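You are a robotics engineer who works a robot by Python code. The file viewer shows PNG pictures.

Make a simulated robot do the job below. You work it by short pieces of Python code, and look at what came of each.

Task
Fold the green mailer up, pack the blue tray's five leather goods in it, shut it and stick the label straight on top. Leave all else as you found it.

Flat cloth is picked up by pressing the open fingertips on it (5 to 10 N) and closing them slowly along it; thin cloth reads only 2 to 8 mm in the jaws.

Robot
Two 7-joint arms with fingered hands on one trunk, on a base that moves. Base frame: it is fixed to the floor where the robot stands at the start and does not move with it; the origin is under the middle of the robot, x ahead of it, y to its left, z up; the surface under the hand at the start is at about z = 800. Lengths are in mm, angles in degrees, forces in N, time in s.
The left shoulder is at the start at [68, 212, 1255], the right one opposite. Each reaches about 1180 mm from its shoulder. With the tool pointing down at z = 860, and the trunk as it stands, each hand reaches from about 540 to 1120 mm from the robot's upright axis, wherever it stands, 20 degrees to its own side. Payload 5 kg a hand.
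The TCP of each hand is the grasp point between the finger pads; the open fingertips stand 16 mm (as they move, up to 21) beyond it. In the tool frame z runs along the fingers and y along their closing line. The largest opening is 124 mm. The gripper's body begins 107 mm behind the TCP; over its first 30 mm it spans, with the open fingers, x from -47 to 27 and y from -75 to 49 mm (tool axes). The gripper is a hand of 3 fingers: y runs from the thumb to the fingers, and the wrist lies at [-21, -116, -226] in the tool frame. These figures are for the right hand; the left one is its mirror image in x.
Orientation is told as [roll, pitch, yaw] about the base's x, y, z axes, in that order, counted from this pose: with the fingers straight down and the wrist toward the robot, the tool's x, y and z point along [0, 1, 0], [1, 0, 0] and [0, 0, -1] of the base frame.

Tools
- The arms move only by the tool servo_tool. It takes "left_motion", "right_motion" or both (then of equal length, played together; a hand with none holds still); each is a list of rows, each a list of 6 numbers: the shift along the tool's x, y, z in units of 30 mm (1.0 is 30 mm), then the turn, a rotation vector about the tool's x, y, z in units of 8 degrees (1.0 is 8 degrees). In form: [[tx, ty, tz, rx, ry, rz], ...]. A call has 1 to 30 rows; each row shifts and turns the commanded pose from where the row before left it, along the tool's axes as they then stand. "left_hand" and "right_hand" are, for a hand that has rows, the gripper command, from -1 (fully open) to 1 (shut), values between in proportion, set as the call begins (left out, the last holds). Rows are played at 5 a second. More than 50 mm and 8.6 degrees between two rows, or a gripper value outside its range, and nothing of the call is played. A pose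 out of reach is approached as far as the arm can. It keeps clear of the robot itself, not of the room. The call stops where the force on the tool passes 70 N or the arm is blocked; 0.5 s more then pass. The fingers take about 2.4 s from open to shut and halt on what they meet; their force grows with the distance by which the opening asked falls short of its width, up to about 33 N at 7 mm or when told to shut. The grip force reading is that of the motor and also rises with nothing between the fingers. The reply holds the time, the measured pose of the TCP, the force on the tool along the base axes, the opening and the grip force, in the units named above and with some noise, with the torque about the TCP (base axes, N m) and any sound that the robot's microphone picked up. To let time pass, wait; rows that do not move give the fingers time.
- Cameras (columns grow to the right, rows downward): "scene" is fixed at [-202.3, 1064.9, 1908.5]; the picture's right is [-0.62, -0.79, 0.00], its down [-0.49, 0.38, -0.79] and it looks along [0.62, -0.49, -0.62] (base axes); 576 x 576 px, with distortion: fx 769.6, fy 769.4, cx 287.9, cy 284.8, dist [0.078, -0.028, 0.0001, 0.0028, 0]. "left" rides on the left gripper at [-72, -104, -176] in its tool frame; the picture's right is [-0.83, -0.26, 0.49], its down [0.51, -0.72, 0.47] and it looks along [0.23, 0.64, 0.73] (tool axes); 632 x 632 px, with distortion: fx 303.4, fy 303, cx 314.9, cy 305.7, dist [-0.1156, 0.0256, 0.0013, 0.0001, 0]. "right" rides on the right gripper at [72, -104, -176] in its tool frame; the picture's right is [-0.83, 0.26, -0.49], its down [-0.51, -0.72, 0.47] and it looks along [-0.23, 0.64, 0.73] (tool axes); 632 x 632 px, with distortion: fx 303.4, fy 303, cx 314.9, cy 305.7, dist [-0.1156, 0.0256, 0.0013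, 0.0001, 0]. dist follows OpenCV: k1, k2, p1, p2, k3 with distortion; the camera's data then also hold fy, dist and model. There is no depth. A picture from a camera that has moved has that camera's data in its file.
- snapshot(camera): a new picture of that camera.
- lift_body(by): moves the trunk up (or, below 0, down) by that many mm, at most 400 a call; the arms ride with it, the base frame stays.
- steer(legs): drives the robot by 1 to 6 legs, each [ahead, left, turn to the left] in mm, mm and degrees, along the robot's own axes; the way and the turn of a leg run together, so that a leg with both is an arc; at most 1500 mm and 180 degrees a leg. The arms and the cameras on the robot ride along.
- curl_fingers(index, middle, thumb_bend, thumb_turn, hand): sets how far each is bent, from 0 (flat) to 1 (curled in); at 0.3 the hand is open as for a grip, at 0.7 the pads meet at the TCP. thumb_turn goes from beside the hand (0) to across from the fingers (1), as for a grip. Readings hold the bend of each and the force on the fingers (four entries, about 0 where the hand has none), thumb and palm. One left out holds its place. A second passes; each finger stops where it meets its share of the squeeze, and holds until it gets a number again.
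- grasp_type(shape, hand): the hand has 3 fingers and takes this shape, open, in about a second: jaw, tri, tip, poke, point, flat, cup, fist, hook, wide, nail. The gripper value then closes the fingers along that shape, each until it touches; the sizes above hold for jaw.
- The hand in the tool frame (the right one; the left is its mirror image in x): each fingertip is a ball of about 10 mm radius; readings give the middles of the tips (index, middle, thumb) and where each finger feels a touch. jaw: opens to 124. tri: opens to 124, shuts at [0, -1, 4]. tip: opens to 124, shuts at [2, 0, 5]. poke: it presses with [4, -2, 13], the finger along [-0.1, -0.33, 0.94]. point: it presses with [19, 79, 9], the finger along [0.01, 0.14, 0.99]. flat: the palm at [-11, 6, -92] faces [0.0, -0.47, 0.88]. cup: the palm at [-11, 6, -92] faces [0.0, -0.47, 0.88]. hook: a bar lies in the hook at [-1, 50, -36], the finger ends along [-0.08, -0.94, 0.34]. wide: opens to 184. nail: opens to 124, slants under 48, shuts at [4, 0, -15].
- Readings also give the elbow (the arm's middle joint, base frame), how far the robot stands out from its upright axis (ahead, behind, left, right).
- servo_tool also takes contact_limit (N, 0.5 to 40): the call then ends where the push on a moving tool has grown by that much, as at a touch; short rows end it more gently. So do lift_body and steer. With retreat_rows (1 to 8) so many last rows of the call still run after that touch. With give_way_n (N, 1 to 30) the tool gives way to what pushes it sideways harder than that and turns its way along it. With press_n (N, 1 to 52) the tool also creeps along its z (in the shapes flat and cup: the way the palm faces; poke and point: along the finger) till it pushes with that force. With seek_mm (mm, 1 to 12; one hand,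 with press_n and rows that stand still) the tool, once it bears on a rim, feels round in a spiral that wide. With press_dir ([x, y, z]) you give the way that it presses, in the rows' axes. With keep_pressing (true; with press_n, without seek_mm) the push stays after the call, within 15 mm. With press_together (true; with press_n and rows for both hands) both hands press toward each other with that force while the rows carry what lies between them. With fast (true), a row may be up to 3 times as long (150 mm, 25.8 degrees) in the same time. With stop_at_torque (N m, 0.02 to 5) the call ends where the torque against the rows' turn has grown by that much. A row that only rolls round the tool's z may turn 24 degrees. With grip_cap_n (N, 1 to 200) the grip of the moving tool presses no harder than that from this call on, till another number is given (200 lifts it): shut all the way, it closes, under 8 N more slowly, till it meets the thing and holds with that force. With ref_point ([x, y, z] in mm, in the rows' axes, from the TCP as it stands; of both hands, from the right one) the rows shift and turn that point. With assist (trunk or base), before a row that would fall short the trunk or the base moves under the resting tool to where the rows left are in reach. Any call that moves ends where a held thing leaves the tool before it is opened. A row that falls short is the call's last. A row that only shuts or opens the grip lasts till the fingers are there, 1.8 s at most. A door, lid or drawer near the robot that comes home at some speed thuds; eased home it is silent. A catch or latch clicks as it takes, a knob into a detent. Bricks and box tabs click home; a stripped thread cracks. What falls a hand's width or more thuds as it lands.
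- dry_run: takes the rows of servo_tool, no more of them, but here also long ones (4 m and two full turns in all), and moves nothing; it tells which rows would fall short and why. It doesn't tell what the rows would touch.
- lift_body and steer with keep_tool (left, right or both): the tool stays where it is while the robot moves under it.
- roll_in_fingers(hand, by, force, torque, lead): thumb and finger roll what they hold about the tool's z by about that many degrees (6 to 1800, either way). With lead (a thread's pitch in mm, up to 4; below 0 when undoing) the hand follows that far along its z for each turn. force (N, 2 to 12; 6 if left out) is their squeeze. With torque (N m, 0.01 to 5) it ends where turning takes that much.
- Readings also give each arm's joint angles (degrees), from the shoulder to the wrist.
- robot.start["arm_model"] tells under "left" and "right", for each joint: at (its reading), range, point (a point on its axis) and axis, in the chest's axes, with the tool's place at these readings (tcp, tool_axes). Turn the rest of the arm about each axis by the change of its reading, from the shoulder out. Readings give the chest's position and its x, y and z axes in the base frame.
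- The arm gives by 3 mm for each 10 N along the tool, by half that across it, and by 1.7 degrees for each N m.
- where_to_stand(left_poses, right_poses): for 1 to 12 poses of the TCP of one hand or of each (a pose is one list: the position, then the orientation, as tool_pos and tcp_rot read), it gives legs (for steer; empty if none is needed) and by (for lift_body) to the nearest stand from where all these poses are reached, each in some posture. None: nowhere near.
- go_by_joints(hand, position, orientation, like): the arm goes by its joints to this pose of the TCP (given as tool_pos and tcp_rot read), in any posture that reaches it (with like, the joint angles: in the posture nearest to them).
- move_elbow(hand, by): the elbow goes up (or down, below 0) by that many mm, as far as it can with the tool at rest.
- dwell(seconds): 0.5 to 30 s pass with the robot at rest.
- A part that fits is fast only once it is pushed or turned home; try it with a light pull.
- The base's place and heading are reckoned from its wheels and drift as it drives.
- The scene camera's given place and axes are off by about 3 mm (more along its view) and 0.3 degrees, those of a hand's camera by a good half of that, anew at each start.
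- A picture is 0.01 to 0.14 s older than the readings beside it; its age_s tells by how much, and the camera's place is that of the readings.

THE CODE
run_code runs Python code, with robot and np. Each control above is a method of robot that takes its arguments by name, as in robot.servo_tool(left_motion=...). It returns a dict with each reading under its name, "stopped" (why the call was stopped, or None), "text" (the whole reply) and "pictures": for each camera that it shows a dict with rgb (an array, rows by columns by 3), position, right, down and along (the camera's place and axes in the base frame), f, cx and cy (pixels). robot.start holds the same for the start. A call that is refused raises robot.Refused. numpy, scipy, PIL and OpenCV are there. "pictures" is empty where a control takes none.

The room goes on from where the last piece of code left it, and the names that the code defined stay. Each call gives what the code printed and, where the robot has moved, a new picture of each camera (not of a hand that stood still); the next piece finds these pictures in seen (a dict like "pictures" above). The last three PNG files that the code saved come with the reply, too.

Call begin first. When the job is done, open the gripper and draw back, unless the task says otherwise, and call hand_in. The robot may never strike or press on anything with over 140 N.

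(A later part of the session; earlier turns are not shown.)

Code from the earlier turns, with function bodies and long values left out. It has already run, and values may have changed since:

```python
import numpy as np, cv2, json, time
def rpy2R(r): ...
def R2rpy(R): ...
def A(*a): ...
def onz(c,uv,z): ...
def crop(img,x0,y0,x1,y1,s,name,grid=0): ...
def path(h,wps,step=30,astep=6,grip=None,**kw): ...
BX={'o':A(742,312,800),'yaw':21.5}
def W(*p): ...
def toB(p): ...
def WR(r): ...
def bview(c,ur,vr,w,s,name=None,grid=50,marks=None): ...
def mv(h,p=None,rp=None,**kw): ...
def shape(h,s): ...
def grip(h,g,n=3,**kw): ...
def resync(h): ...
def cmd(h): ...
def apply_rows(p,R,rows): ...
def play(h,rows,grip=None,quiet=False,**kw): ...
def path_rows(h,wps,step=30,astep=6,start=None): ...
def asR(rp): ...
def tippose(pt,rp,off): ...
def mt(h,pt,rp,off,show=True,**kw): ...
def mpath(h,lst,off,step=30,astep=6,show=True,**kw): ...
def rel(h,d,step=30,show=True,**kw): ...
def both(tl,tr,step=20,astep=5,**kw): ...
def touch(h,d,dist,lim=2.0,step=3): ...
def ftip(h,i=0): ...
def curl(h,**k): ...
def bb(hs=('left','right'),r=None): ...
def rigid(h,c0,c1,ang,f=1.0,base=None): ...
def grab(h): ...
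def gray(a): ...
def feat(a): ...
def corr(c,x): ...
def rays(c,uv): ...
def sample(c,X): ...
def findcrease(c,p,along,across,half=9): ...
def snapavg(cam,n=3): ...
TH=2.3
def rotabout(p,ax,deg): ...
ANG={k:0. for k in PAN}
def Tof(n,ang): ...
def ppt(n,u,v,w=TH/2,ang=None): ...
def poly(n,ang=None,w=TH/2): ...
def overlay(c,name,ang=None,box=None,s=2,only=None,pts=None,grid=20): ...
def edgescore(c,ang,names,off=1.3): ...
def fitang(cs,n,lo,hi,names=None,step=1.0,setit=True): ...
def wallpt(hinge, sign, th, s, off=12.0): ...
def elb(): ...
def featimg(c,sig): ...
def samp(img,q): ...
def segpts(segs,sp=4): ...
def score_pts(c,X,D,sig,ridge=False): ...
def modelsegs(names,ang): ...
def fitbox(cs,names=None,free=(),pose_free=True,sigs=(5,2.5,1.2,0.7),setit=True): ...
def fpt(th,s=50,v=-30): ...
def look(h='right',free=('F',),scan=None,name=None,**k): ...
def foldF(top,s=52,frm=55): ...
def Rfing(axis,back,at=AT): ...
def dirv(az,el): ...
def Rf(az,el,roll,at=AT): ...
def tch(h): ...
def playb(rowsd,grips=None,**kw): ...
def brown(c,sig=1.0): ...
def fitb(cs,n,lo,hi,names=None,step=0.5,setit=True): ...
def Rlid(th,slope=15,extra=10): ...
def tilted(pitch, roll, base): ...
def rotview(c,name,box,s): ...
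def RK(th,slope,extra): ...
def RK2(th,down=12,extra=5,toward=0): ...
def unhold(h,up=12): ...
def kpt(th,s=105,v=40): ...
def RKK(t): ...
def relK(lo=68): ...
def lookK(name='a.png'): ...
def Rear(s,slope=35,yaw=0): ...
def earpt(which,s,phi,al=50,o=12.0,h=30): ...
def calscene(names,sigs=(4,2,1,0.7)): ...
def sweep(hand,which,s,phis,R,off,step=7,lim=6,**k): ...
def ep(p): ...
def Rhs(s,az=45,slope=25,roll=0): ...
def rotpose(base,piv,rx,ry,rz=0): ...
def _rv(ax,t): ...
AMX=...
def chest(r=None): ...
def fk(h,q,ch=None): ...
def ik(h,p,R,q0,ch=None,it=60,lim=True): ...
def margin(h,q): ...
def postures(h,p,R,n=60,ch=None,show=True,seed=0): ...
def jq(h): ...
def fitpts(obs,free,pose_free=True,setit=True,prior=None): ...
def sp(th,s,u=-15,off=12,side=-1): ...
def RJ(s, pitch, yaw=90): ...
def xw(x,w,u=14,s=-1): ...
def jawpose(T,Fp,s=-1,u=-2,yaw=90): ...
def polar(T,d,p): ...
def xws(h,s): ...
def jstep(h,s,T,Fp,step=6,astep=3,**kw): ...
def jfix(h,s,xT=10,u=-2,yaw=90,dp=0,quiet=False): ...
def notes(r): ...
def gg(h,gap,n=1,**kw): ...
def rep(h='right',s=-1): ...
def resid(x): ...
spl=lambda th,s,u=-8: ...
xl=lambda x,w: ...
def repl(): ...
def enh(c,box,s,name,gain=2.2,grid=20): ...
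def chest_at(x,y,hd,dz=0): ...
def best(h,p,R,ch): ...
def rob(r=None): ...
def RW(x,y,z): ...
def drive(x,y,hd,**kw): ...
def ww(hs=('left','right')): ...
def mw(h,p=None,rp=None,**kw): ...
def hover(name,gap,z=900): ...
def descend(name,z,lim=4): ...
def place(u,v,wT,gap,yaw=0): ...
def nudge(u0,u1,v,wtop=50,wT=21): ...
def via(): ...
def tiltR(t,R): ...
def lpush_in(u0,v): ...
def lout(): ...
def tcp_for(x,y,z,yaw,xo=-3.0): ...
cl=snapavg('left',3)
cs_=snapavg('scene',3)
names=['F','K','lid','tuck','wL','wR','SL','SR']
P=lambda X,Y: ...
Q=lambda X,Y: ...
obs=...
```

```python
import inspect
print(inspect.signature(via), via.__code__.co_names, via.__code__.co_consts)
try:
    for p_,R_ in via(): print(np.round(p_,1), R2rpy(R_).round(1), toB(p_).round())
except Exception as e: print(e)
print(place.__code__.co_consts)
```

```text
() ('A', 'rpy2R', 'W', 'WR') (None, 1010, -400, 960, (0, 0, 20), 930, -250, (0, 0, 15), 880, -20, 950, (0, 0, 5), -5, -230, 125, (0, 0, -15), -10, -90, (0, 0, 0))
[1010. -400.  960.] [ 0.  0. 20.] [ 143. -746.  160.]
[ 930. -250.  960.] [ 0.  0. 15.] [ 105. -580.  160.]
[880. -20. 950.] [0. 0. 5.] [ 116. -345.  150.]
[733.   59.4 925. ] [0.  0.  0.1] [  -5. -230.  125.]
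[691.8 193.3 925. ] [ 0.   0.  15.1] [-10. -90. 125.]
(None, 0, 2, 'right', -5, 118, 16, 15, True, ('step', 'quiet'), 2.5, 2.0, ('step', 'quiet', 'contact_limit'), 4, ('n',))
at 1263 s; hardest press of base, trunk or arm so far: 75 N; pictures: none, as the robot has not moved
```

```python
r=path('right',via(),step=28,astep=5,quiet=True); bb('right'); ww('right')
cl=snapavg('left',2); overlay(cl,'a.png',box=(332,0,632,300),s=3.2,only=names)
```

```text
(resync right 5.1 0.3 )
R [ -9.4 -95.  124.2] [-0.1  0.3  0. ] F [ 0.5 -0.2 -0.9] tips [[10.5, -85.4, 118.6], [11.1, -111.3, 119.1], [-33.6, -95.2, 120.4]] gap 22.6 ff [7.1, 4.0, 0.0, 0.1, 11.1, 0.0]
R [693.7, 188.6, 924.2] [-0.1, 0.3, 15.1] F [0.5, -0.1, -0.9] gap 22.6 ff [7.1, 4.0, 11.1] elbow [786.9, -251.3, 1099.2] j [96, 23, -90, 137, 35, -106, 98]
at 1270 s; hardest press of base, trunk or arm so far: 75 N; pictures: scene, right, a.png
```

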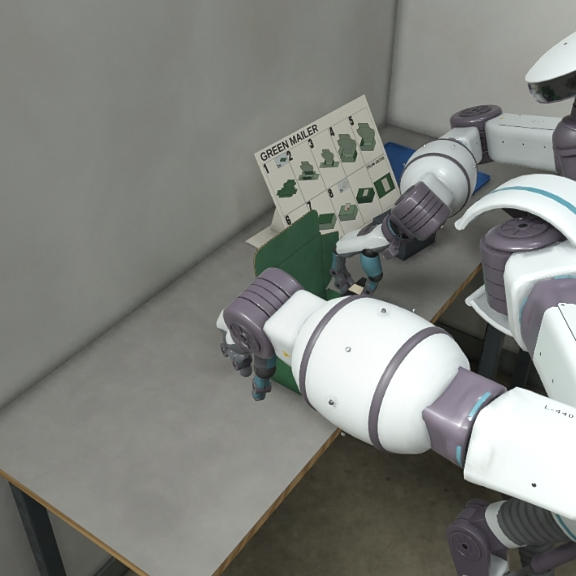

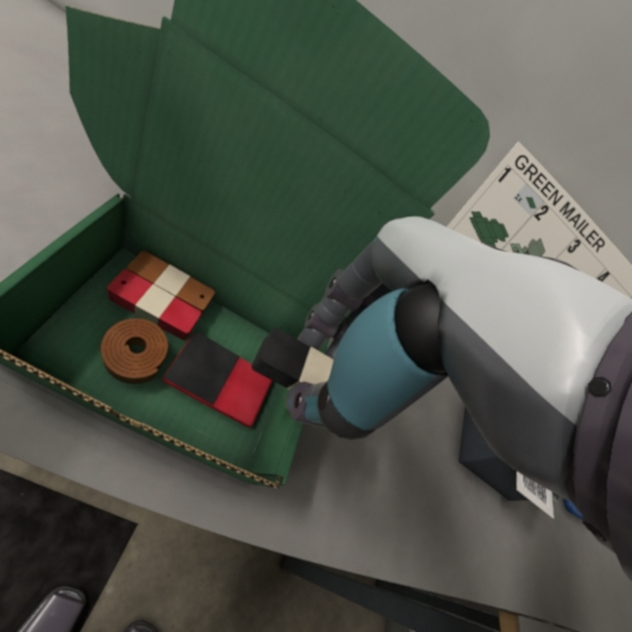

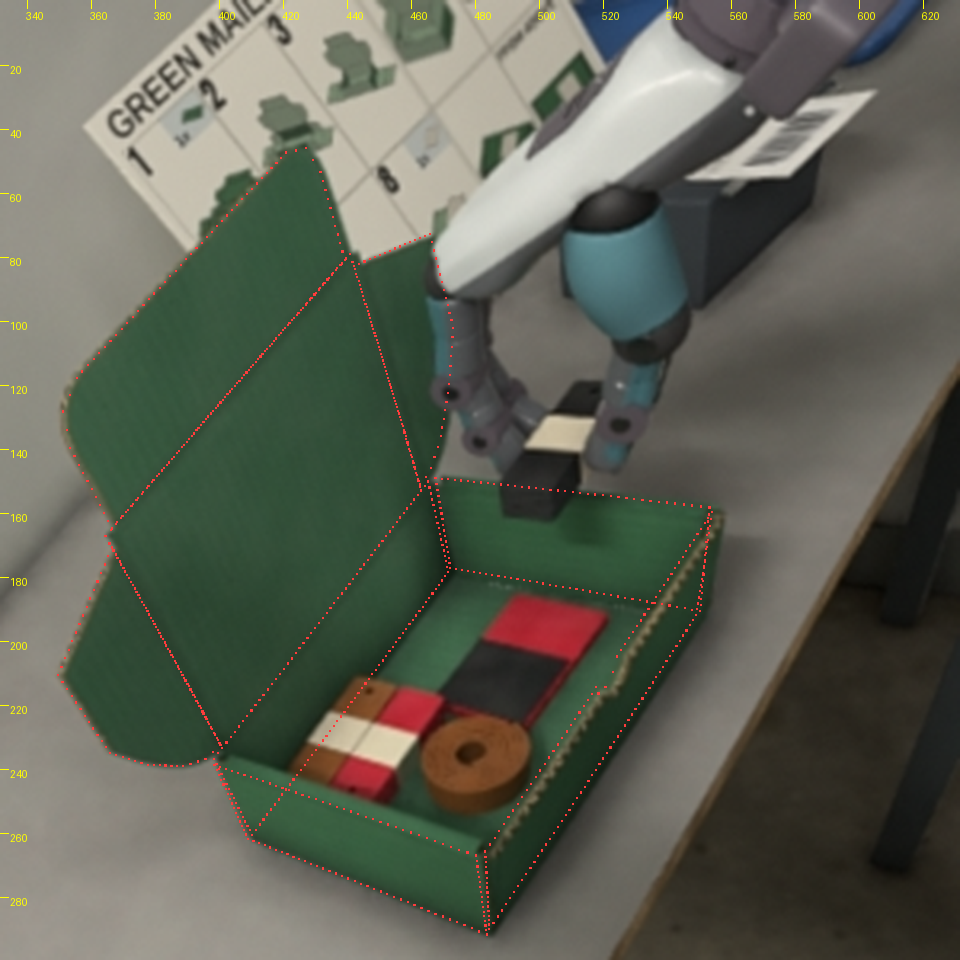

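```python
mv('right',(-10,-110,135),(0,0,0),step=10)
drive(110,125,15,keep_tool='right'); ww(); bb('right')
cr=snapavg('right',3); cl=snapavg('left',3)
fitbox([cr,cl],names,free=['lid','wL','wR','tuck','K','F'],sigs=(2.5,1.2,0.7)); print(BX)
overlay(cr,'a.png',box=(0,0,520,520),s=1.9,only=names); bview(cr,(-100,100),(-140,140),12,3.5,'c.png',grid=20)
```

```text
R [  -9.3 -106.4  136.1] [ 0.4 -0.1  0.1] F [-0.4  1.1 -0.8] tips [[10.7, -96.7, 130.7], [11.3, -122.6, 131.0], [-33.5, -106.7, 132.2]] gap 22.6 ff [7.0, 3.8, 0.0, 0.0, 11.0, 0.1]
robot [112.7 128.8  15.2] None
L [265.7, 725.4, 1101.1] [-0.2, -0.1, -4.7] F [0.0, -0.1, -0.5] gap 30.1 ff [0.0, 0.1, 0.0] elbow [-264.8, 612.7, 1364.5] j [98, 137, -73, 136, 118, -50, -26]
R [698.6, 177.8, 935.8] [0.0, 0.2, 15.2] F [-0.4, 0.2, -0.8] gap 24.8 ff [7.5, 3.6, 11.2] elbow [623.9, -314.0, 1157.5] j [98, 51, -85, 136, 39, -88, 84]
R [  -7.5 -106.7  135.8] [0.  0.2 0.1] F [-0.3  0.3 -0.8] tips [[11.3, -98.3, 130.5], [11.9, -121.7, 130.2], [-31.1, -106.8, 132.7]] gap 24.8 ff [7.5, 3.6, 0.0, 0.1, 11.2, 0.0]
fit (array([1.5, 0.3]), np.float64(-0.29)) {'lid': -1.4, 'wL': 2.8, 'wR': 6.7, 'tuck': 3.6, 'K': 86.8, 'F': 87.2} score 288.1
{'o': array([679.47370123, 283.50257858, 800.        ]), 'yaw': np.float64(14.764561736780793)}
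at 1276 s; hardest press of base, trunk or arm so far: 75 N; pictures: scene, right, left, a.png, c.png
```

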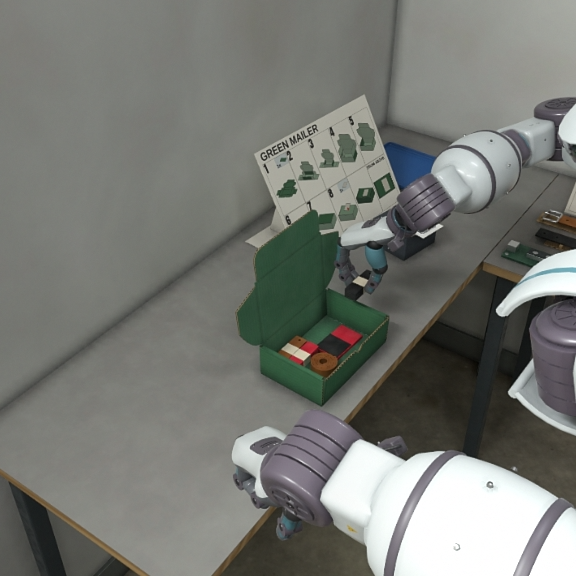

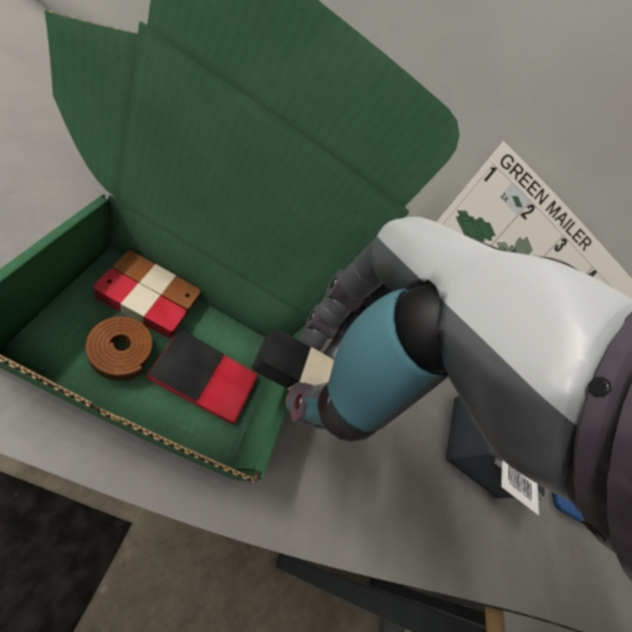

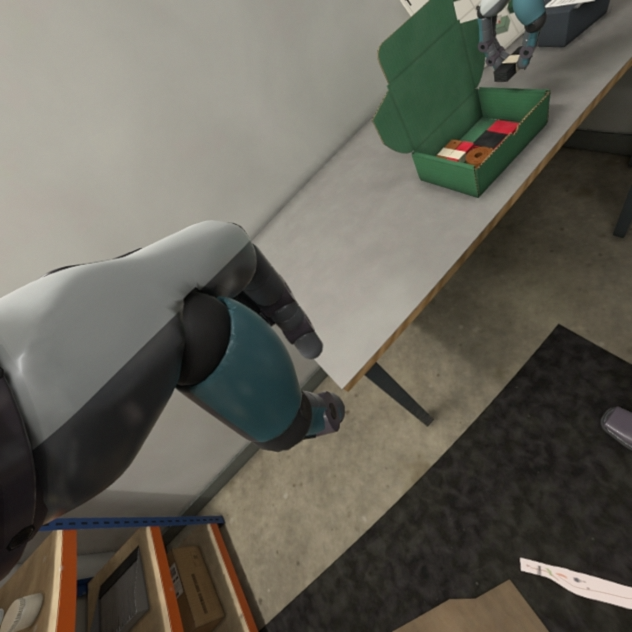

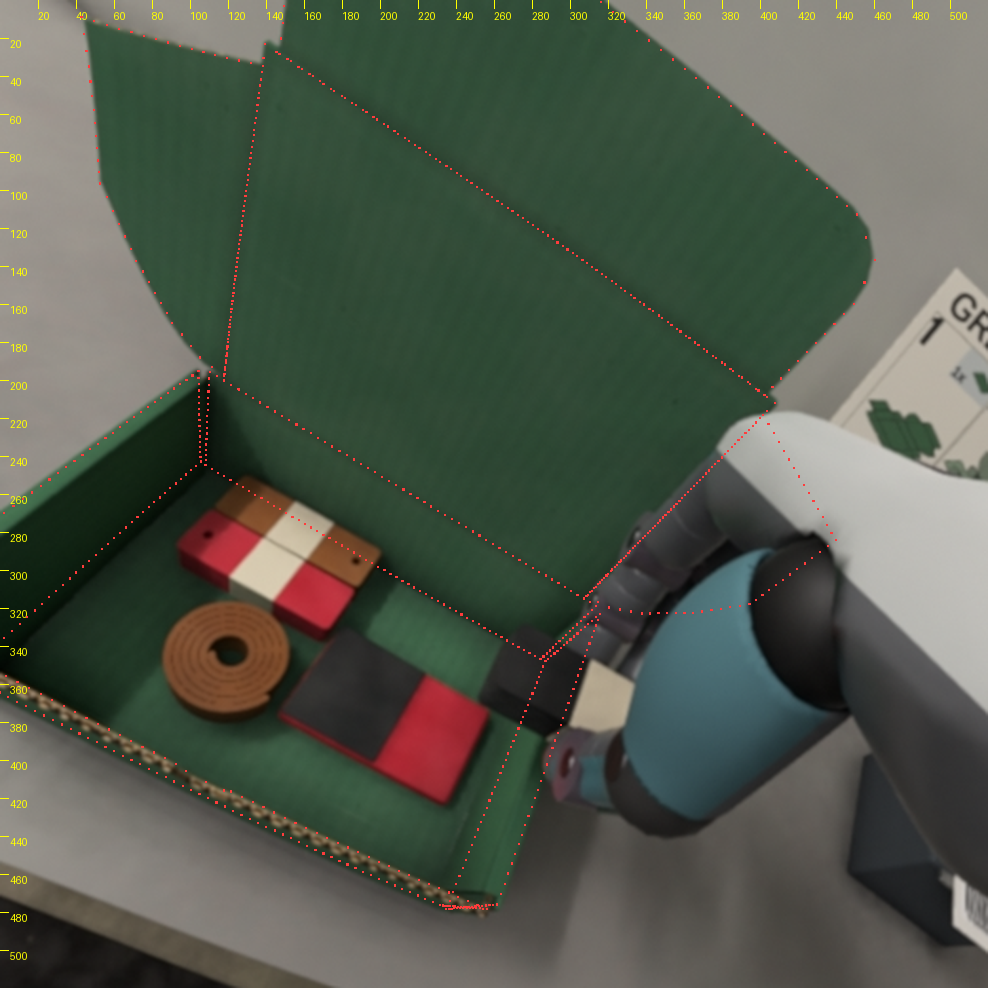

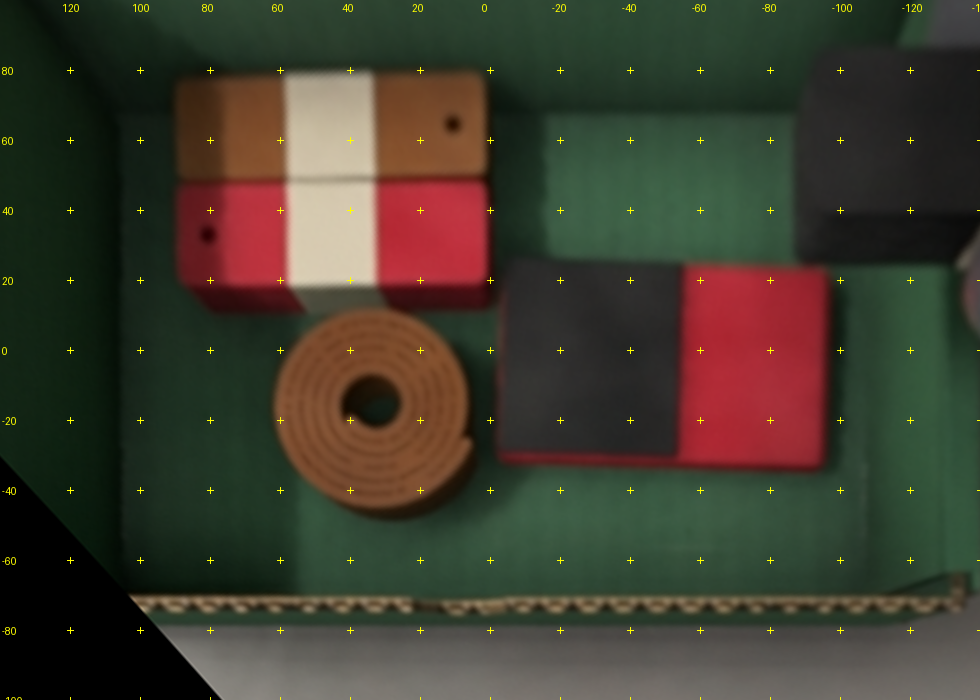

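```python
place(-4,-46,30,42)
cl=snapavg('left',2); crop(cl,400,20,600,220,4.5,'a.png')
```

```text
R [ -3.8 -45.5  32. ] [ 0.1 -0.2 -0.3] F [-1.6 -0.8  0.6] tips [[15.1, -37.2, 26.9], [15.9, -60.5, 28.6], [-27.4, -45.4, 28.7]] gap 24.8 ff [7.5, 4.0, 0.1, 0.1, 11.5, 0.1]
  STOPPED: stopped in row 8 (right hand): the force on the tool changed by as much as was asked; the commanded pose now lies on the row's line, as far along as t
R [ -3.8 -45.6  31.9] [ 0.1 -0.2 -0.3] F [ 0.2  0.7 -0.1] tips [[26.0, -37.7, 27.1], [26.0, -61.0, 27.3], [-35.4, -45.4, 27.9]] gap 41.4 ff [0.1, 0.0, 0.0, 0.0, 0.1, 0.1]
at 1283 s; hardest press of base, trunk or arm so far: 75 N; pictures: scene, right, a.png
```

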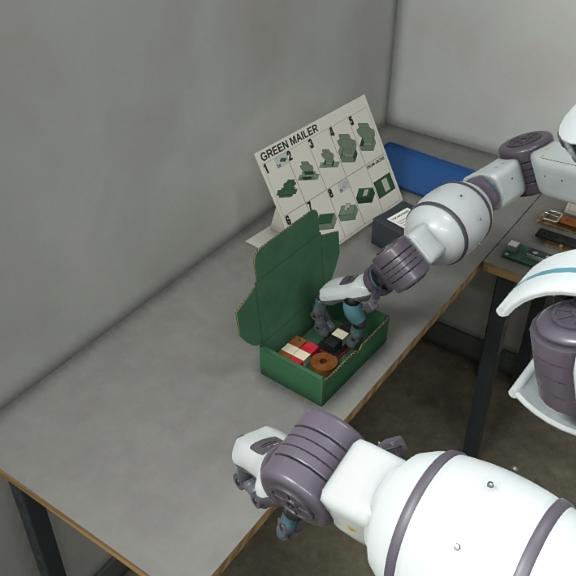

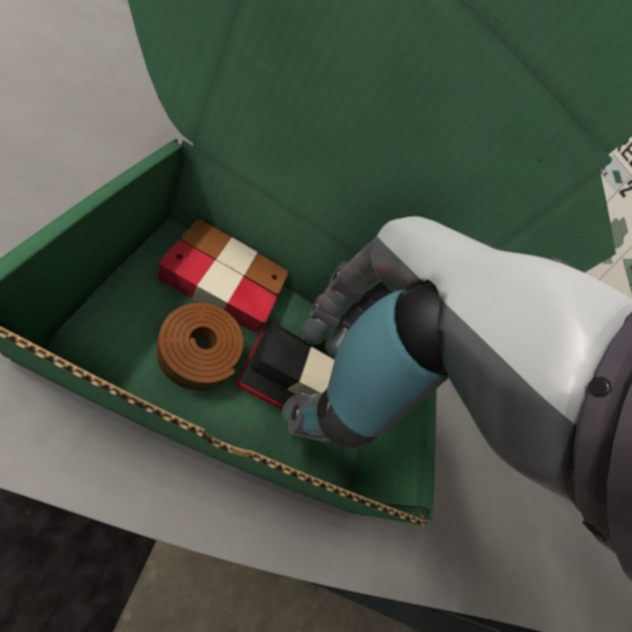

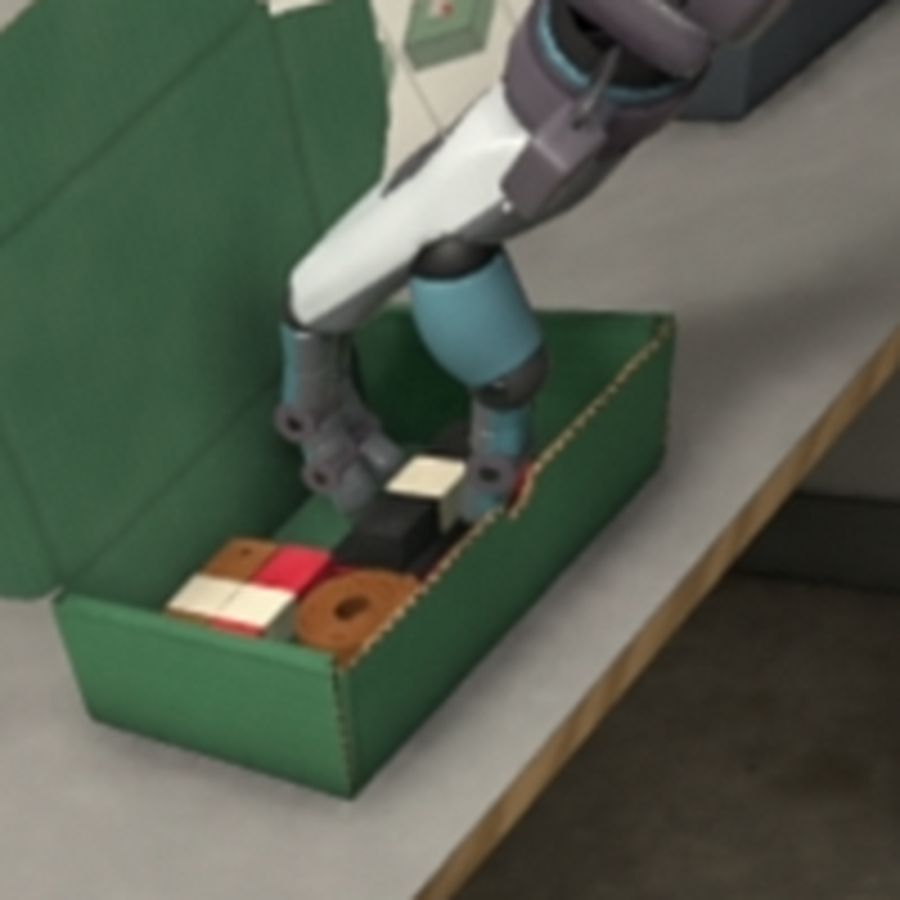

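```python
path('right',[(W(-6,-46,70),None),(W(-14,-50,130),None),(W(-30,-110,150),None)],step=15,quiet=True); bb('right')
cr=snapavg('right',3); cl=snapavg('left',3); cs_=snapavg('scene',3)
fitbox([cr,cl],names,free=['lid','wL','wR','tuck'],sigs=(1.2,0.7)); print(BX)
bview(cr,(-100,100),(-140,140),20,3.5,'c.png',grid=20); crop(cs_,240,90,420,270,5.5,'a.png')
```

```text
R [ -28.8 -109.8  151.6] [ 0.2 -0.3 -0.3] F [-0.2 -0.3 -0.1] tips [[1.1, -101.8, 146.9], [1.1, -125.1, 147.0], [-60.4, -109.5, 147.5]] gap 41.4 ff [0.1, 0.1, 0.0, 0.0, 0.0, 0.1]
fit (array([ 0.5, -0.2]), np.float64(0.46)) {'lid': -1.9, 'wL': 2.3, 'wR': 4.7, 'tuck': 2.8} score 317.6
{'o': array([679.98820451, 283.38407734, 800.        ]), 'yaw': np.float64(15.222192186291577)}
at 1286 s; hardest press of base, trunk or arm so far: 75 N; pictures: scene, right, c.png, a.png
```

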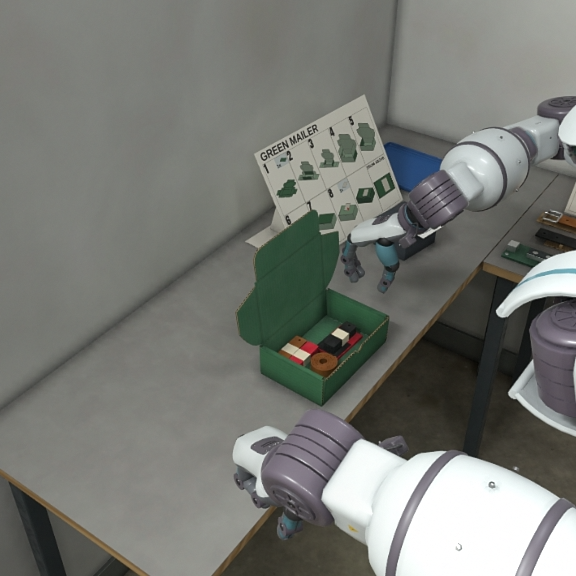

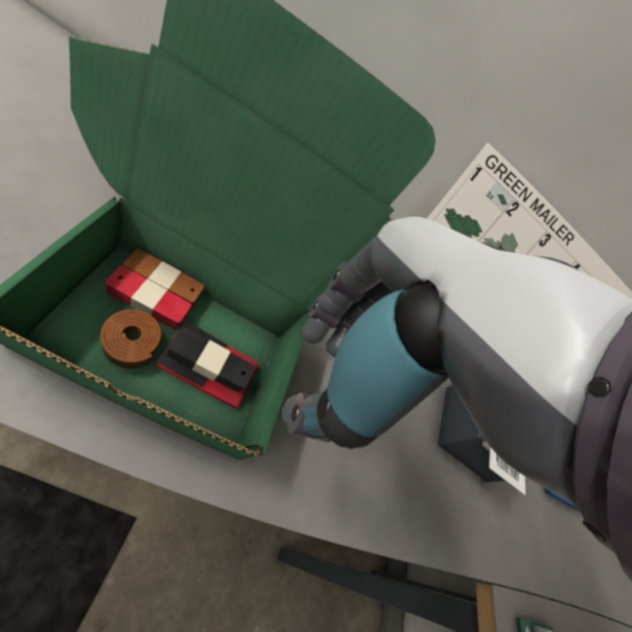

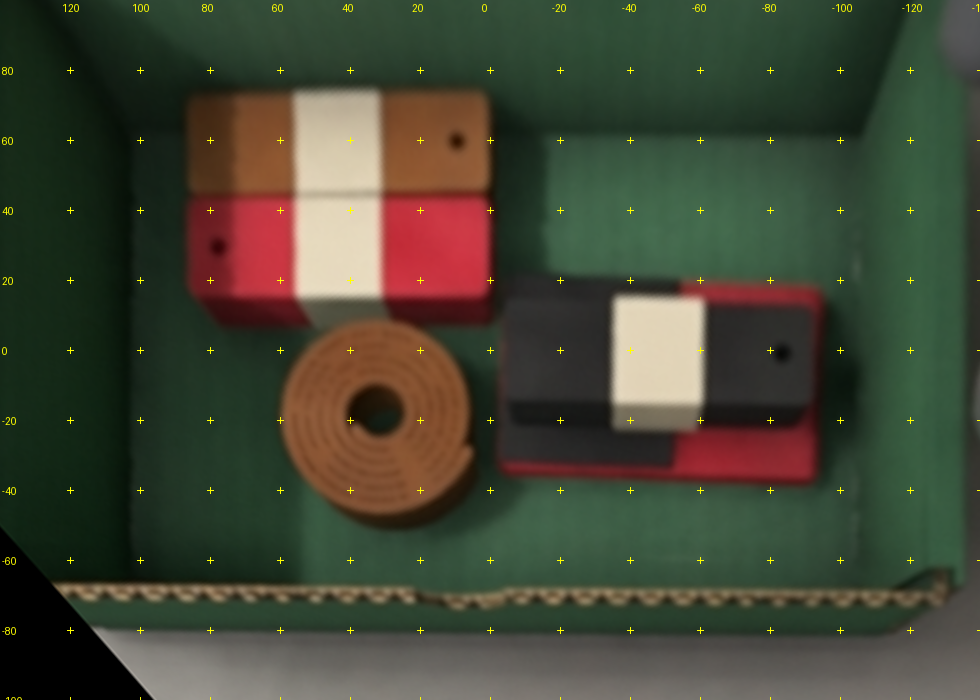

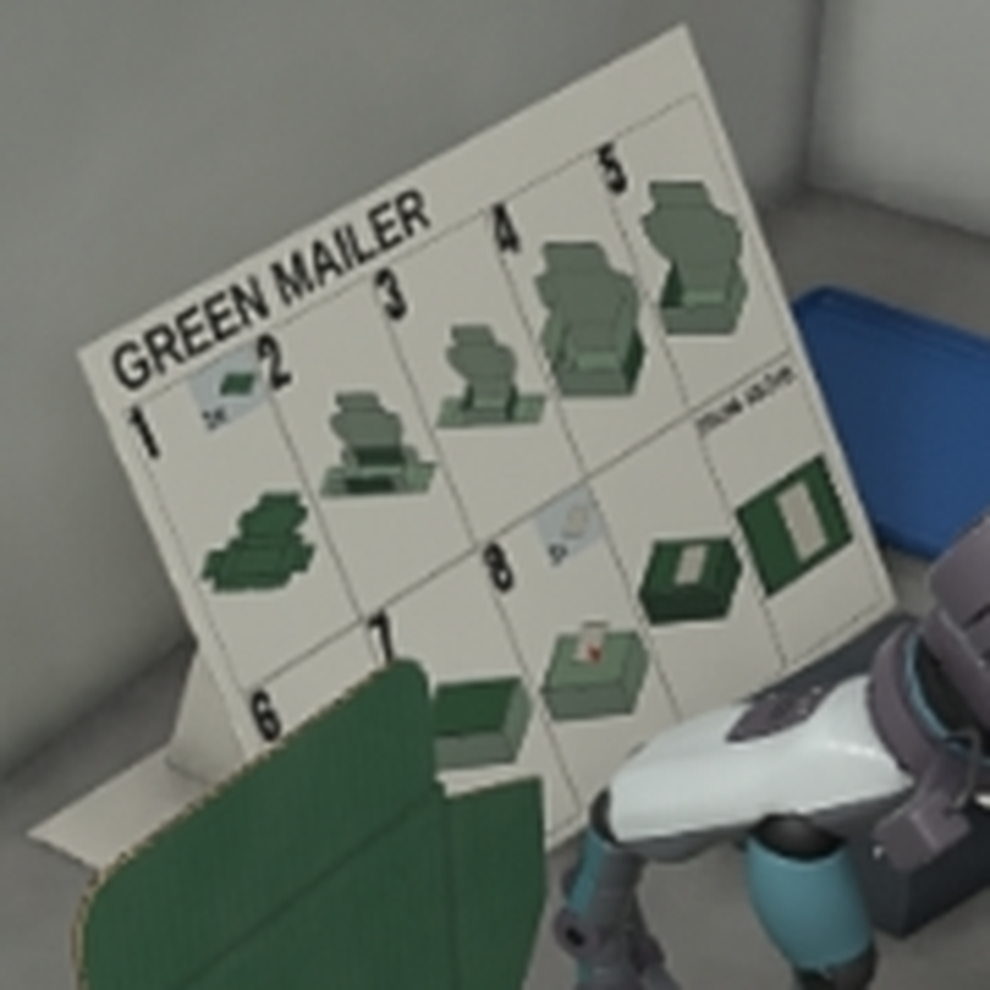

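```python
src='''
def Rside(s,psi,beta=0):
    a=np.radians(psi); z=A(np.sin(a),-s*np.cos(a),0); y=A(np.cos(a),s*np.sin(a),0)
    b=np.radians(beta); z=z*np.cos(b)+A(0,0,-1)*np.sin(b)
    return np.column_stack([np.cross(y,z),y,z])
def lidpt(d,v,off=0,ang=None):
    # point of the lid, d from its hinge; off>0 is on the outer side
    return ppt('lid',146.2+d,v,TH/2-off,ang)
def wingpt(s,th,r,d=92,off=11.5,ang=None):
    a=dict(ang or ANG); n='wL' if s>0 else 'wR'; a[n]=th
    return ppt(n,146.2+d,s*(106.7+r),TH/2-off,a)
def tuckpt(ph,t,v,off=11.5,ang=None):
    a=dict(ang or ANG); a['tuck']=ph
    return ppt('tuck',293.6+t,v,TH/2-off,a)
def follow(h,wps,q=None,ch=None):
    q=jq(h) if q is None else q
    for p,R in wps:
        q,ok=ik(h,p,R,q,ch); P=fk(h,q,ch)[2]
        print('  ',toB(p).round(),ok,q.round().astype(int).tolist(),'m',round(margin(h,q)),'elbow',toB(P[3]).round(),'wrist',toB(P[5]).round())
    return q
'''
open('h20.py','w').write(src); exec(src)
print(AMX['left']['rg'].tolist()); print(AMX['right']['rg'].tolist())
print('lid',lidpt(0,0).round(1),lidpt(135,0).round(1),lidpt(147.4,0).round(1),tuckpt(ANG['tuck'],64,0,0).round(1))
print([wingpt(1,t,46).round().tolist() for t in (0,45,90,115)])
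print('floor things',onz(cl,(512,582),0).round(),onz(cl,(521,560),0).round(),onz(cl,(620,425),0).round())
print('card foot',toB(onz(cs_,(245,241),800)).round(), 'chest',toB(chest()[0]).round())
print(RJ(1,0,0).round(2), RJ(1,30,0).round(2), RJ(1,0,90).round(2))
def wingwps(s,ths,r=46,off=(0,71.5,4.5)):
    o=A(3.5*s,off[1],off[2])
    return [tippose(wingpt(s,t,r),Rside(s,12+t*0.27,8),o) for t in ths]
follow('right',[(W(20,-60,320),WR((0,0,0))),(W(92,0,320),WR((0,0,0))),(W(90,0,206),WR((0,0,0)))])
follow('left',[tippose((0,300,250),Rside(1,12,50),(0,71,4))]+wingwps(1,(0,45,90,115)))
```

```text
[[-66.0, 170.0], [-23.0, 147.0], [-147.0, 147.0], [2.0, 144.0], [-164.0, 164.0], [-115.0, 115.0], [-172.0, 172.0]]
[[-66.0, 170.0], [-23.0, 147.0], [-147.0, 147.0], [2.0, 144.0], [-164.0, 164.0], [-115.0, 115.0], [-172.0, 172.0]]
lid [79.5  0.  71.7] [ 91.5   0.  206.2] [ 92.6   0.  218.6] [ 95.2   0.  282.5]
[[99.0, 153.0, 162.0], [63.0, 147.0, 166.0], [42.0, 118.0, 167.0], [41.0, 98.0, 168.0]]
floor things [-66. 793.   0.] [-30. 735.   0.] [147. 243.   0.]
card foot [ 404. -242.    0.] chest [-539.   -1.  464.]
[[ 0.  1.  0.]
 [ 1.  0.  0.]
 [ 0.  0. -1.]] [[ 0.    0.87  0.5 ]
 [ 1.    0.    0.  ]
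 [ 0.    0.5  -0.87]] [[ 1.  0.  0.]
 [ 0. -1.  0.]
 [ 0.  0. -1.]]
   [ 20. -60. 320.] True [113, 42, -73, 130, 60, -99, 81] m 14 elbow [-145. -510.  443.] wrist [-96. -81. 546.]
   [ 92.   0. 320.] True [113, 33, -75, 117, 57, -97, 78] m 18 elbow [-102. -446.  444.] wrist [-24. -21. 546.]
   [ 90.  -0. 206.] True [106, 34, -81, 119, 47, -91, 81] m 24 elbow [-112. -454.  385.] wrist [-26. -22. 431.]
   [-70. 288. 253.] True [71, 102, -57, 142, 61, -27, 86] m 2 elbow [-557.  685.  519.] wrist [-217.  421.  412.]
   [ 28. 142. 166.] True [33, 64, -34, 124, -12, -5, 152] m 20 elbow [-461.  631.  231.] wrist [-132.  339.  177.]
   [ -3. 122. 170.] True [21, 56, -26, 134, -18, -23, 148] m 10 elbow [-510.  599.  173.] wrist [-202.  281.  180.]
   [-18.  79. 172.] True [20, 43, -30, 139, -27, -42, 143] m 5 elbow [-527.  522.   90.] wrist [-245.  193.  182.]
   [-14.  52. 172.] True [21, 34, -34, 139, -34, -50, 139] m 5 elbow [-526.  458.   44.] wrist [-253.  138.  182.]
at 1286 s; hardest press of base, trunk or arm so far: 75 N; pictures: none, as the robot has not moved
```

```python
drive(38,108,15.2)
path('right',[(W(-60,-80,320),WR((0,0,0))),(W(20,-20,335),WR((0,0,0)))],step=30,grip=1-52/62,grip_cap_n=200,quiet=True); bb('right'); ww('right')
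shape('left','jaw')
r=mpath('left',[((-40,400,300),Rside(1,20,60)),((30,330,230),Rside(1,12,25))],(3.5,71.5,4.5),step=30,astep=6,grip=-1); ww('left')
cr=snapavg('right',3); cl=snapavg('left',3); cs_=snapavg('scene',2)
fitbox([cr,cl],names,free=['lid','wL','wR','tuck'],sigs=(2.5,1.2,0.7)); print(BX)
overlay(cr,'a.png',s=1.5,only=names); overlay(cl,'b.png',s=1.5,only=names)
```

```text
robot [ 36.8 107.1  14.8] None
  (resync right 4.6 0.1 )
R [ 16.6 -22.  337.4] [-0.  -0.1 -0. ] F [-0.1 -0.6  0.3] tips [[51.6, -14.2, 333.0], [51.4, -36.9, 332.7], [-20.4, -21.8, 333.2]] gap 50.4 ff [0.1, 0.1, 0.1, 0.0, 0.0, 0.1]
R [701.8, 266.5, 1137.4] [0.0, -0.1, 15.2] F [0.1, -0.6, 0.3] gap 50.4 ff [0.1, 0.1, 0.0] elbow [619.4, -209.9, 1248.5] j [114, 35, -74, 118, 59, -97, 76]
L [-43.3 317.2 237. ] [-64.8  -0.4  11.7] F [ 0.2 -0.1  0.3] tips [[28.0, 324.6, 243.7], [27.3, 334.4, 221.8], [-114.0, 300.0, 235.7]] gap 118.5 ff [0.0, 0.0, 0.0, 0.1, 0.0, 0.1]
L [554.9, 578.1, 1037.0] [-64.8, -0.4, 26.9] F [0.2, 0.0, 0.3] gap 118.5 ff [0.0, 0.0, 0.0] elbow [-55.5, 797.7, 1250.8] j [83, 92, -77, 122, 151, -7, 1]
fit (array([1.1, 0.1]), np.float64(-0.09)) {'lid': -2.2, 'wL': 3.2, 'wR': 2.1, 'tuck': 1.4} score 311.0
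{'o': array([681.01227514, 283.73275945, 800.        ]), 'yaw': np.float64(15.134062471038382)}
at 1295 s; hardest press of base, trunk or arm so far: 75 N; pictures: scene, right, left, a.png, b.png
```

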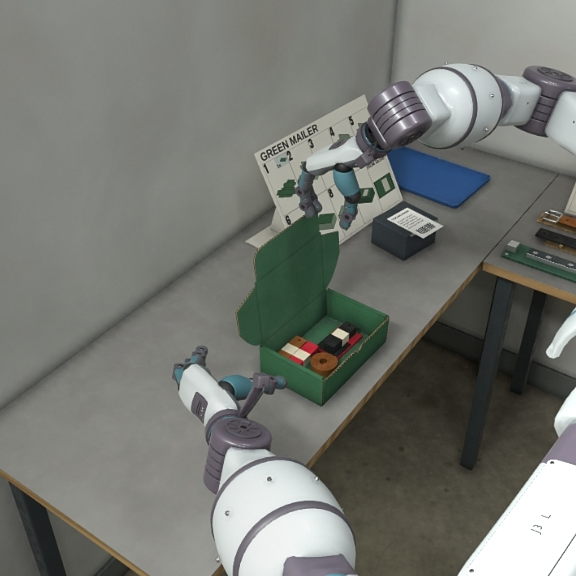

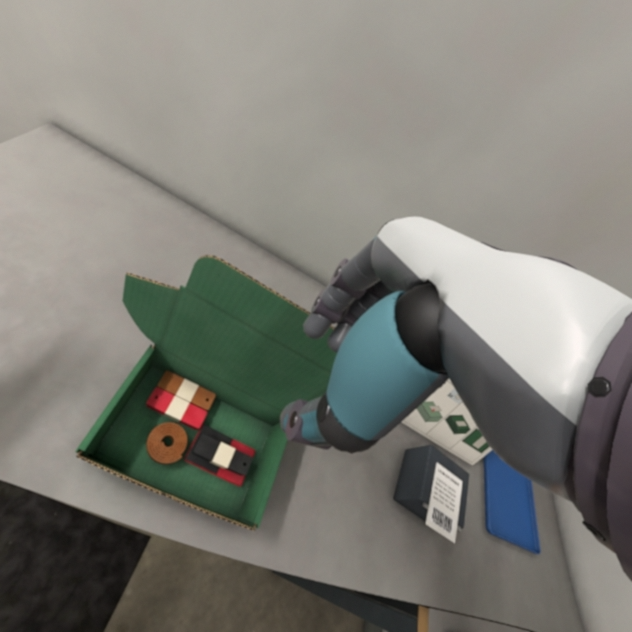

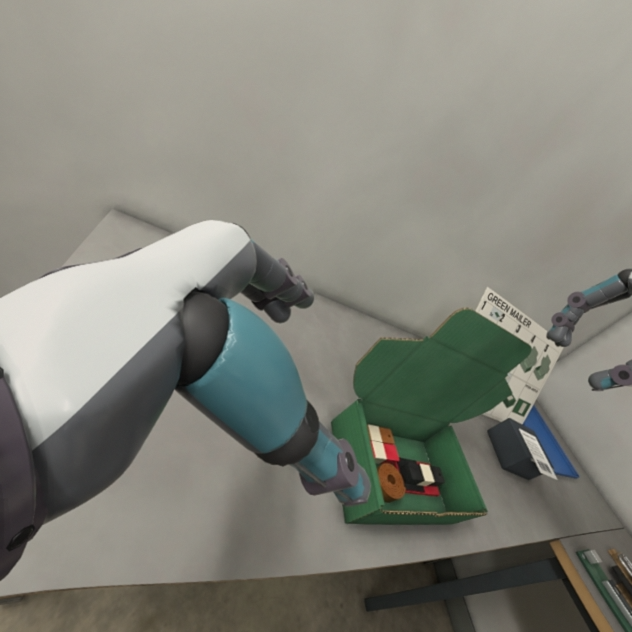

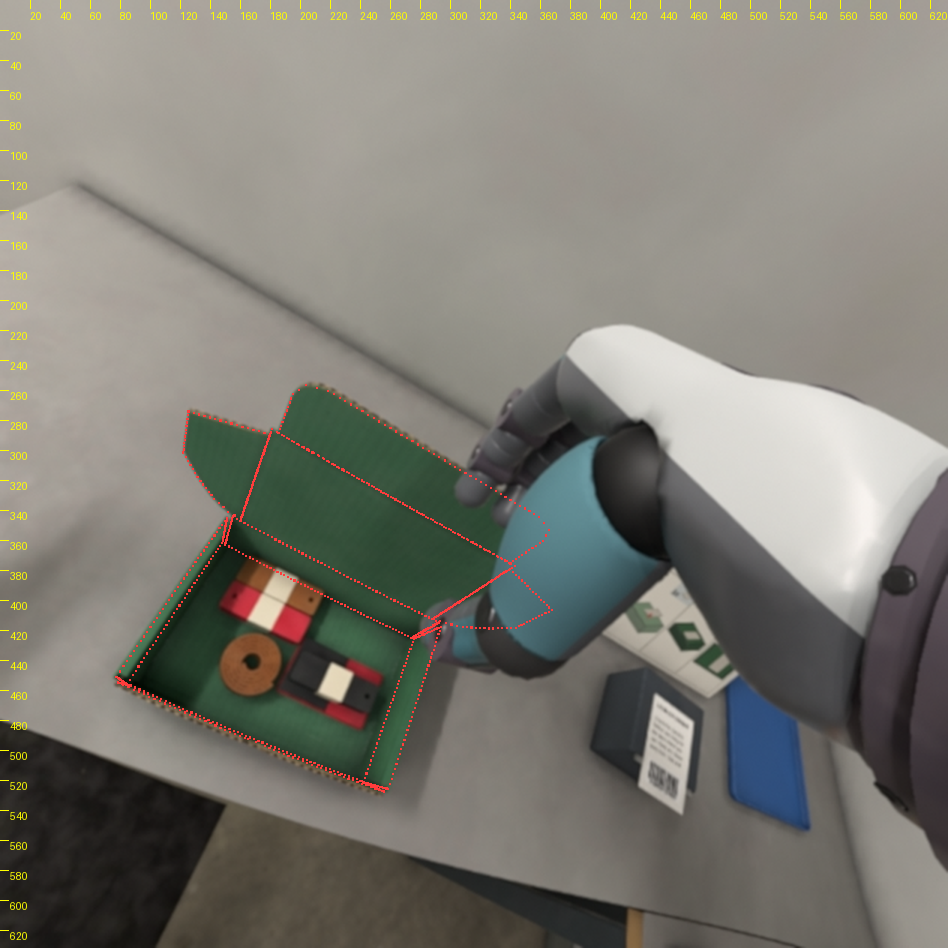

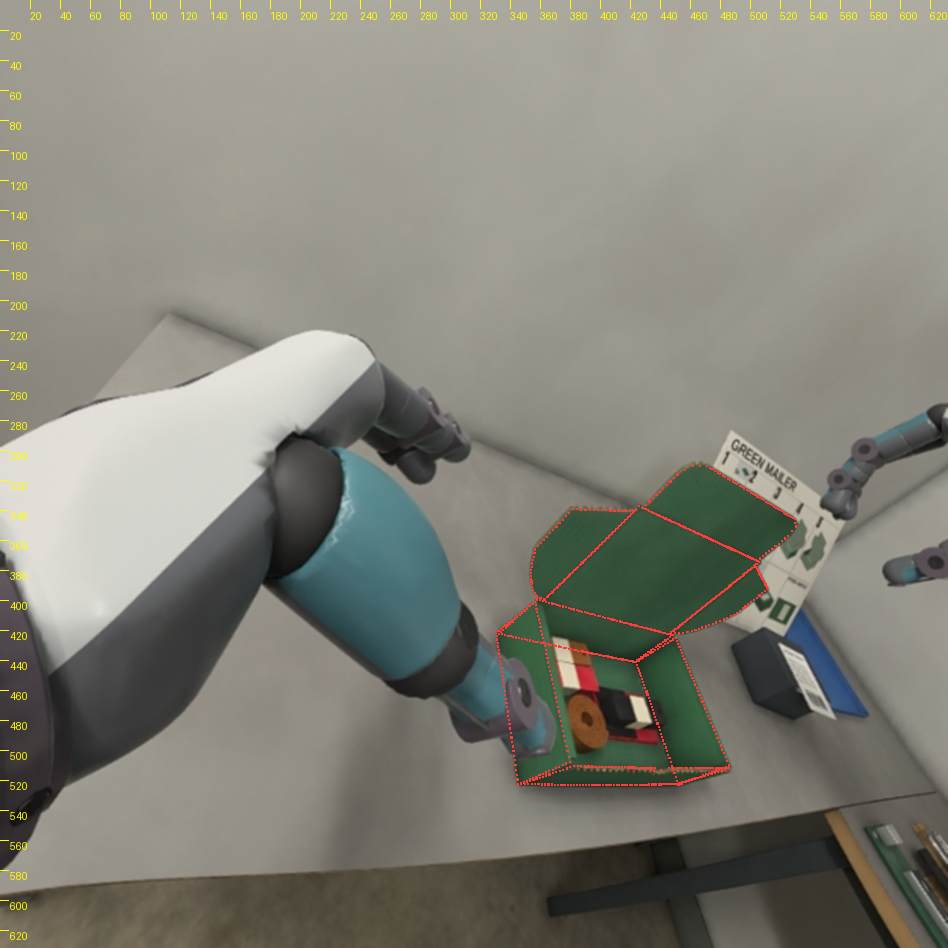

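```python
pt=tuckpt(ANG['tuck'],64,0,0); pl=lidpt(136,0); print(pt.round(1),pl.round(1))
mv('right',(pt[0],0,320),(0,0,0),step=20)
r=mv('right',(pl[0]+1,0,pl[2]),(0,0,0),step=5,contact_limit=2.0)
cl=snapavg('left',2); overlay(cl,'b.png',box=(300,220,632,552),s=2.8,only=['lid','tuck'])
```

```text
[ 97.8   0.  282.3] [ 92.3   0.  207.1]
R [9.930e+01 2.000e-01 3.185e+02] [ 0.  -0.1  0.1] F [-0.2 -0.6  0.1] tips [[134.3, 8.0, 314.1], [134.1, -14.7, 313.8], [62.3, 0.3, 314.3]] gap 50.4 ff [0.1, 0.0, 0.1, 0.1, 0.0, 0.0]
R [ 94.6   0.7 205.3] [ 0.  -0.1  0.1] F [-0.2 -0.1  0.7] tips [[129.6, 8.5, 200.9], [129.5, -14.2, 200.6], [57.7, 0.8, 201.1]] gap 50.4 ff [0.1, 0.0, 0.0, 0.0, 0.1, 0.1]
at 1301 s; hardest press of base, trunk or arm so far: 75 N; pictures: scene, right, b.png
```

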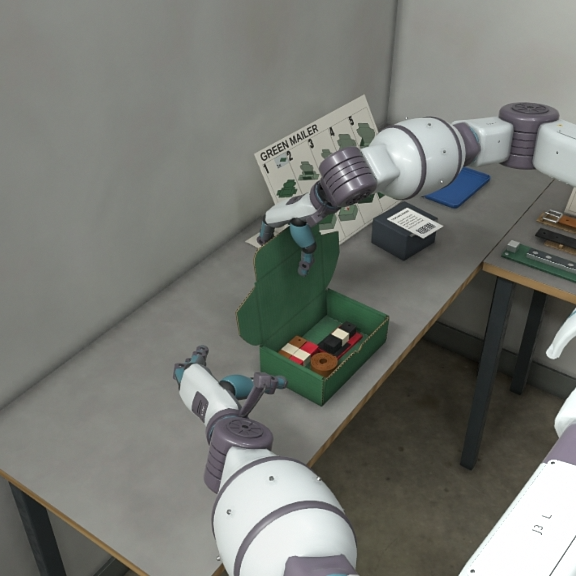

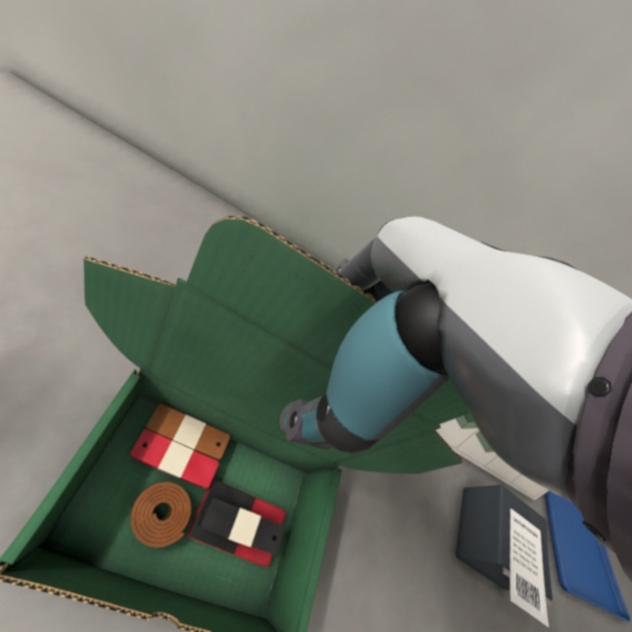

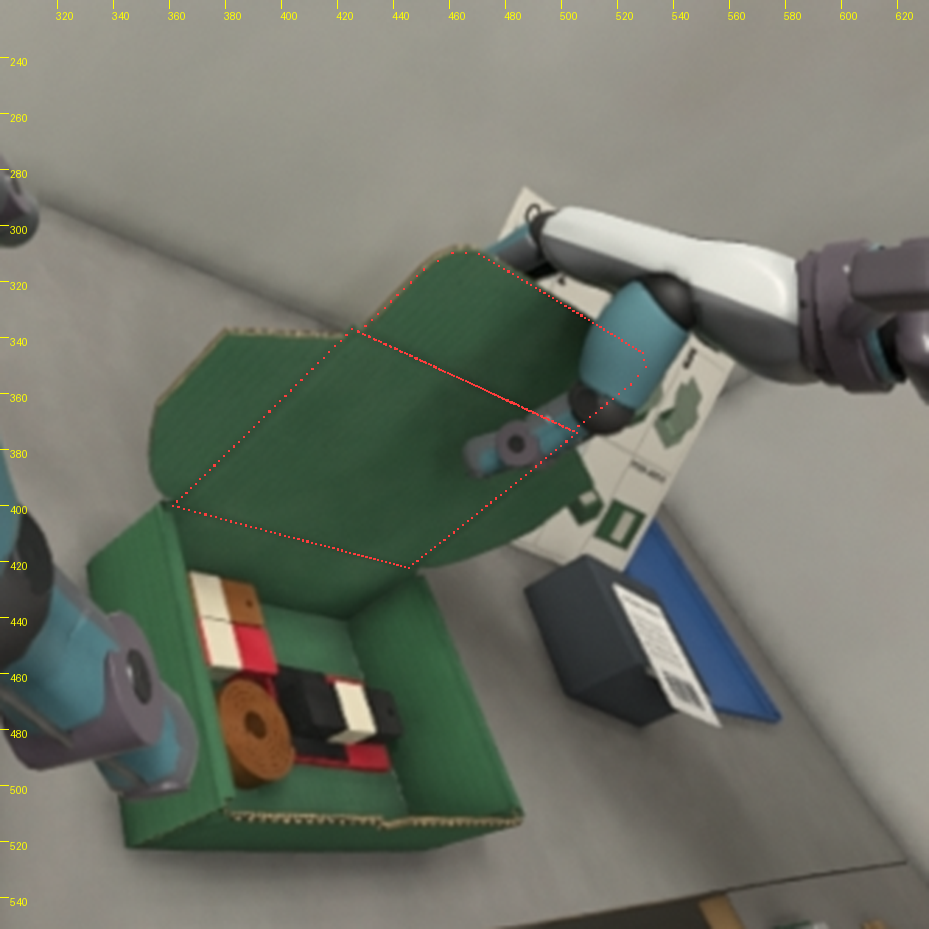

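```python
np.set_printoptions(suppress=True)
rel('right',(-2,0,0),show=False)
grip('right',1,n=8,grip_cap_n=22); bb('right'); resync('right')
rel('right',(-6,0,0.5),step=3)
r=play('right',[[0]*6]*6,quiet=True,press_n=10,keep_pressing=True); bb('right')
cr=snapavg('right',3); cl=snapavg('left',3)
fitbox([cr,cl],names,free=['lid','wL','wR','tuck','K'],sigs=(2.5,1.2,0.7)); print(BX)
overlay(cl,'b.png',box=(300,220,632,552),s=2.8,only=names)
```

```text
R [ 92.3   0.6 204.7] [-0.1 -0.2 -0. ] F [-0.4  0.7  0.6] tips [[96.2, 12.1, 199.4], [98.1, -14.1, 201.0], [80.4, 2.6, 201.9]] gap 0.4 ff [15.3, 5.3, 0.1, 0.1, 20.8, 0.0]
R [ 86.5   1.6 204.7] [-0.1 -0.3 -0.1] F [ 0.6 -0.2 -0.3] tips [[90.4, 13.1, 199.4], [92.3, -13.1, 201.1], [74.5, 3.7, 201.8]] gap 0.4 ff [15.3, 5.8, 0.1, 0.0, 20.6, 0.1]
R [ 86.3   1.2 202.7] [ 0.  -0.4 -0.3] F [ 1.4 -1.4  9.6] tips [[91.6, 15.4, 197.6], [92.0, -13.6, 199.0], [74.1, 3.6, 199.4]] gap 0.4 ff [20.5, 5.5, 0.0, 0.0, 25.4, 0.0]
fit (array([-1. , -0.4]), np.float64(0.87)) {'lid': 0.2, 'wL': 3.7, 'wR': 2.4, 'tuck': 0.7, 'K': 87.1} score 308.0
{'o': array([680.18644106, 283.12798368, 800.        ]), 'yaw': np.float64(16.00584755415063)}
at 1308 s; hardest press of base, trunk or arm so far: 75 N; pictures: scene, right, b.png
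```

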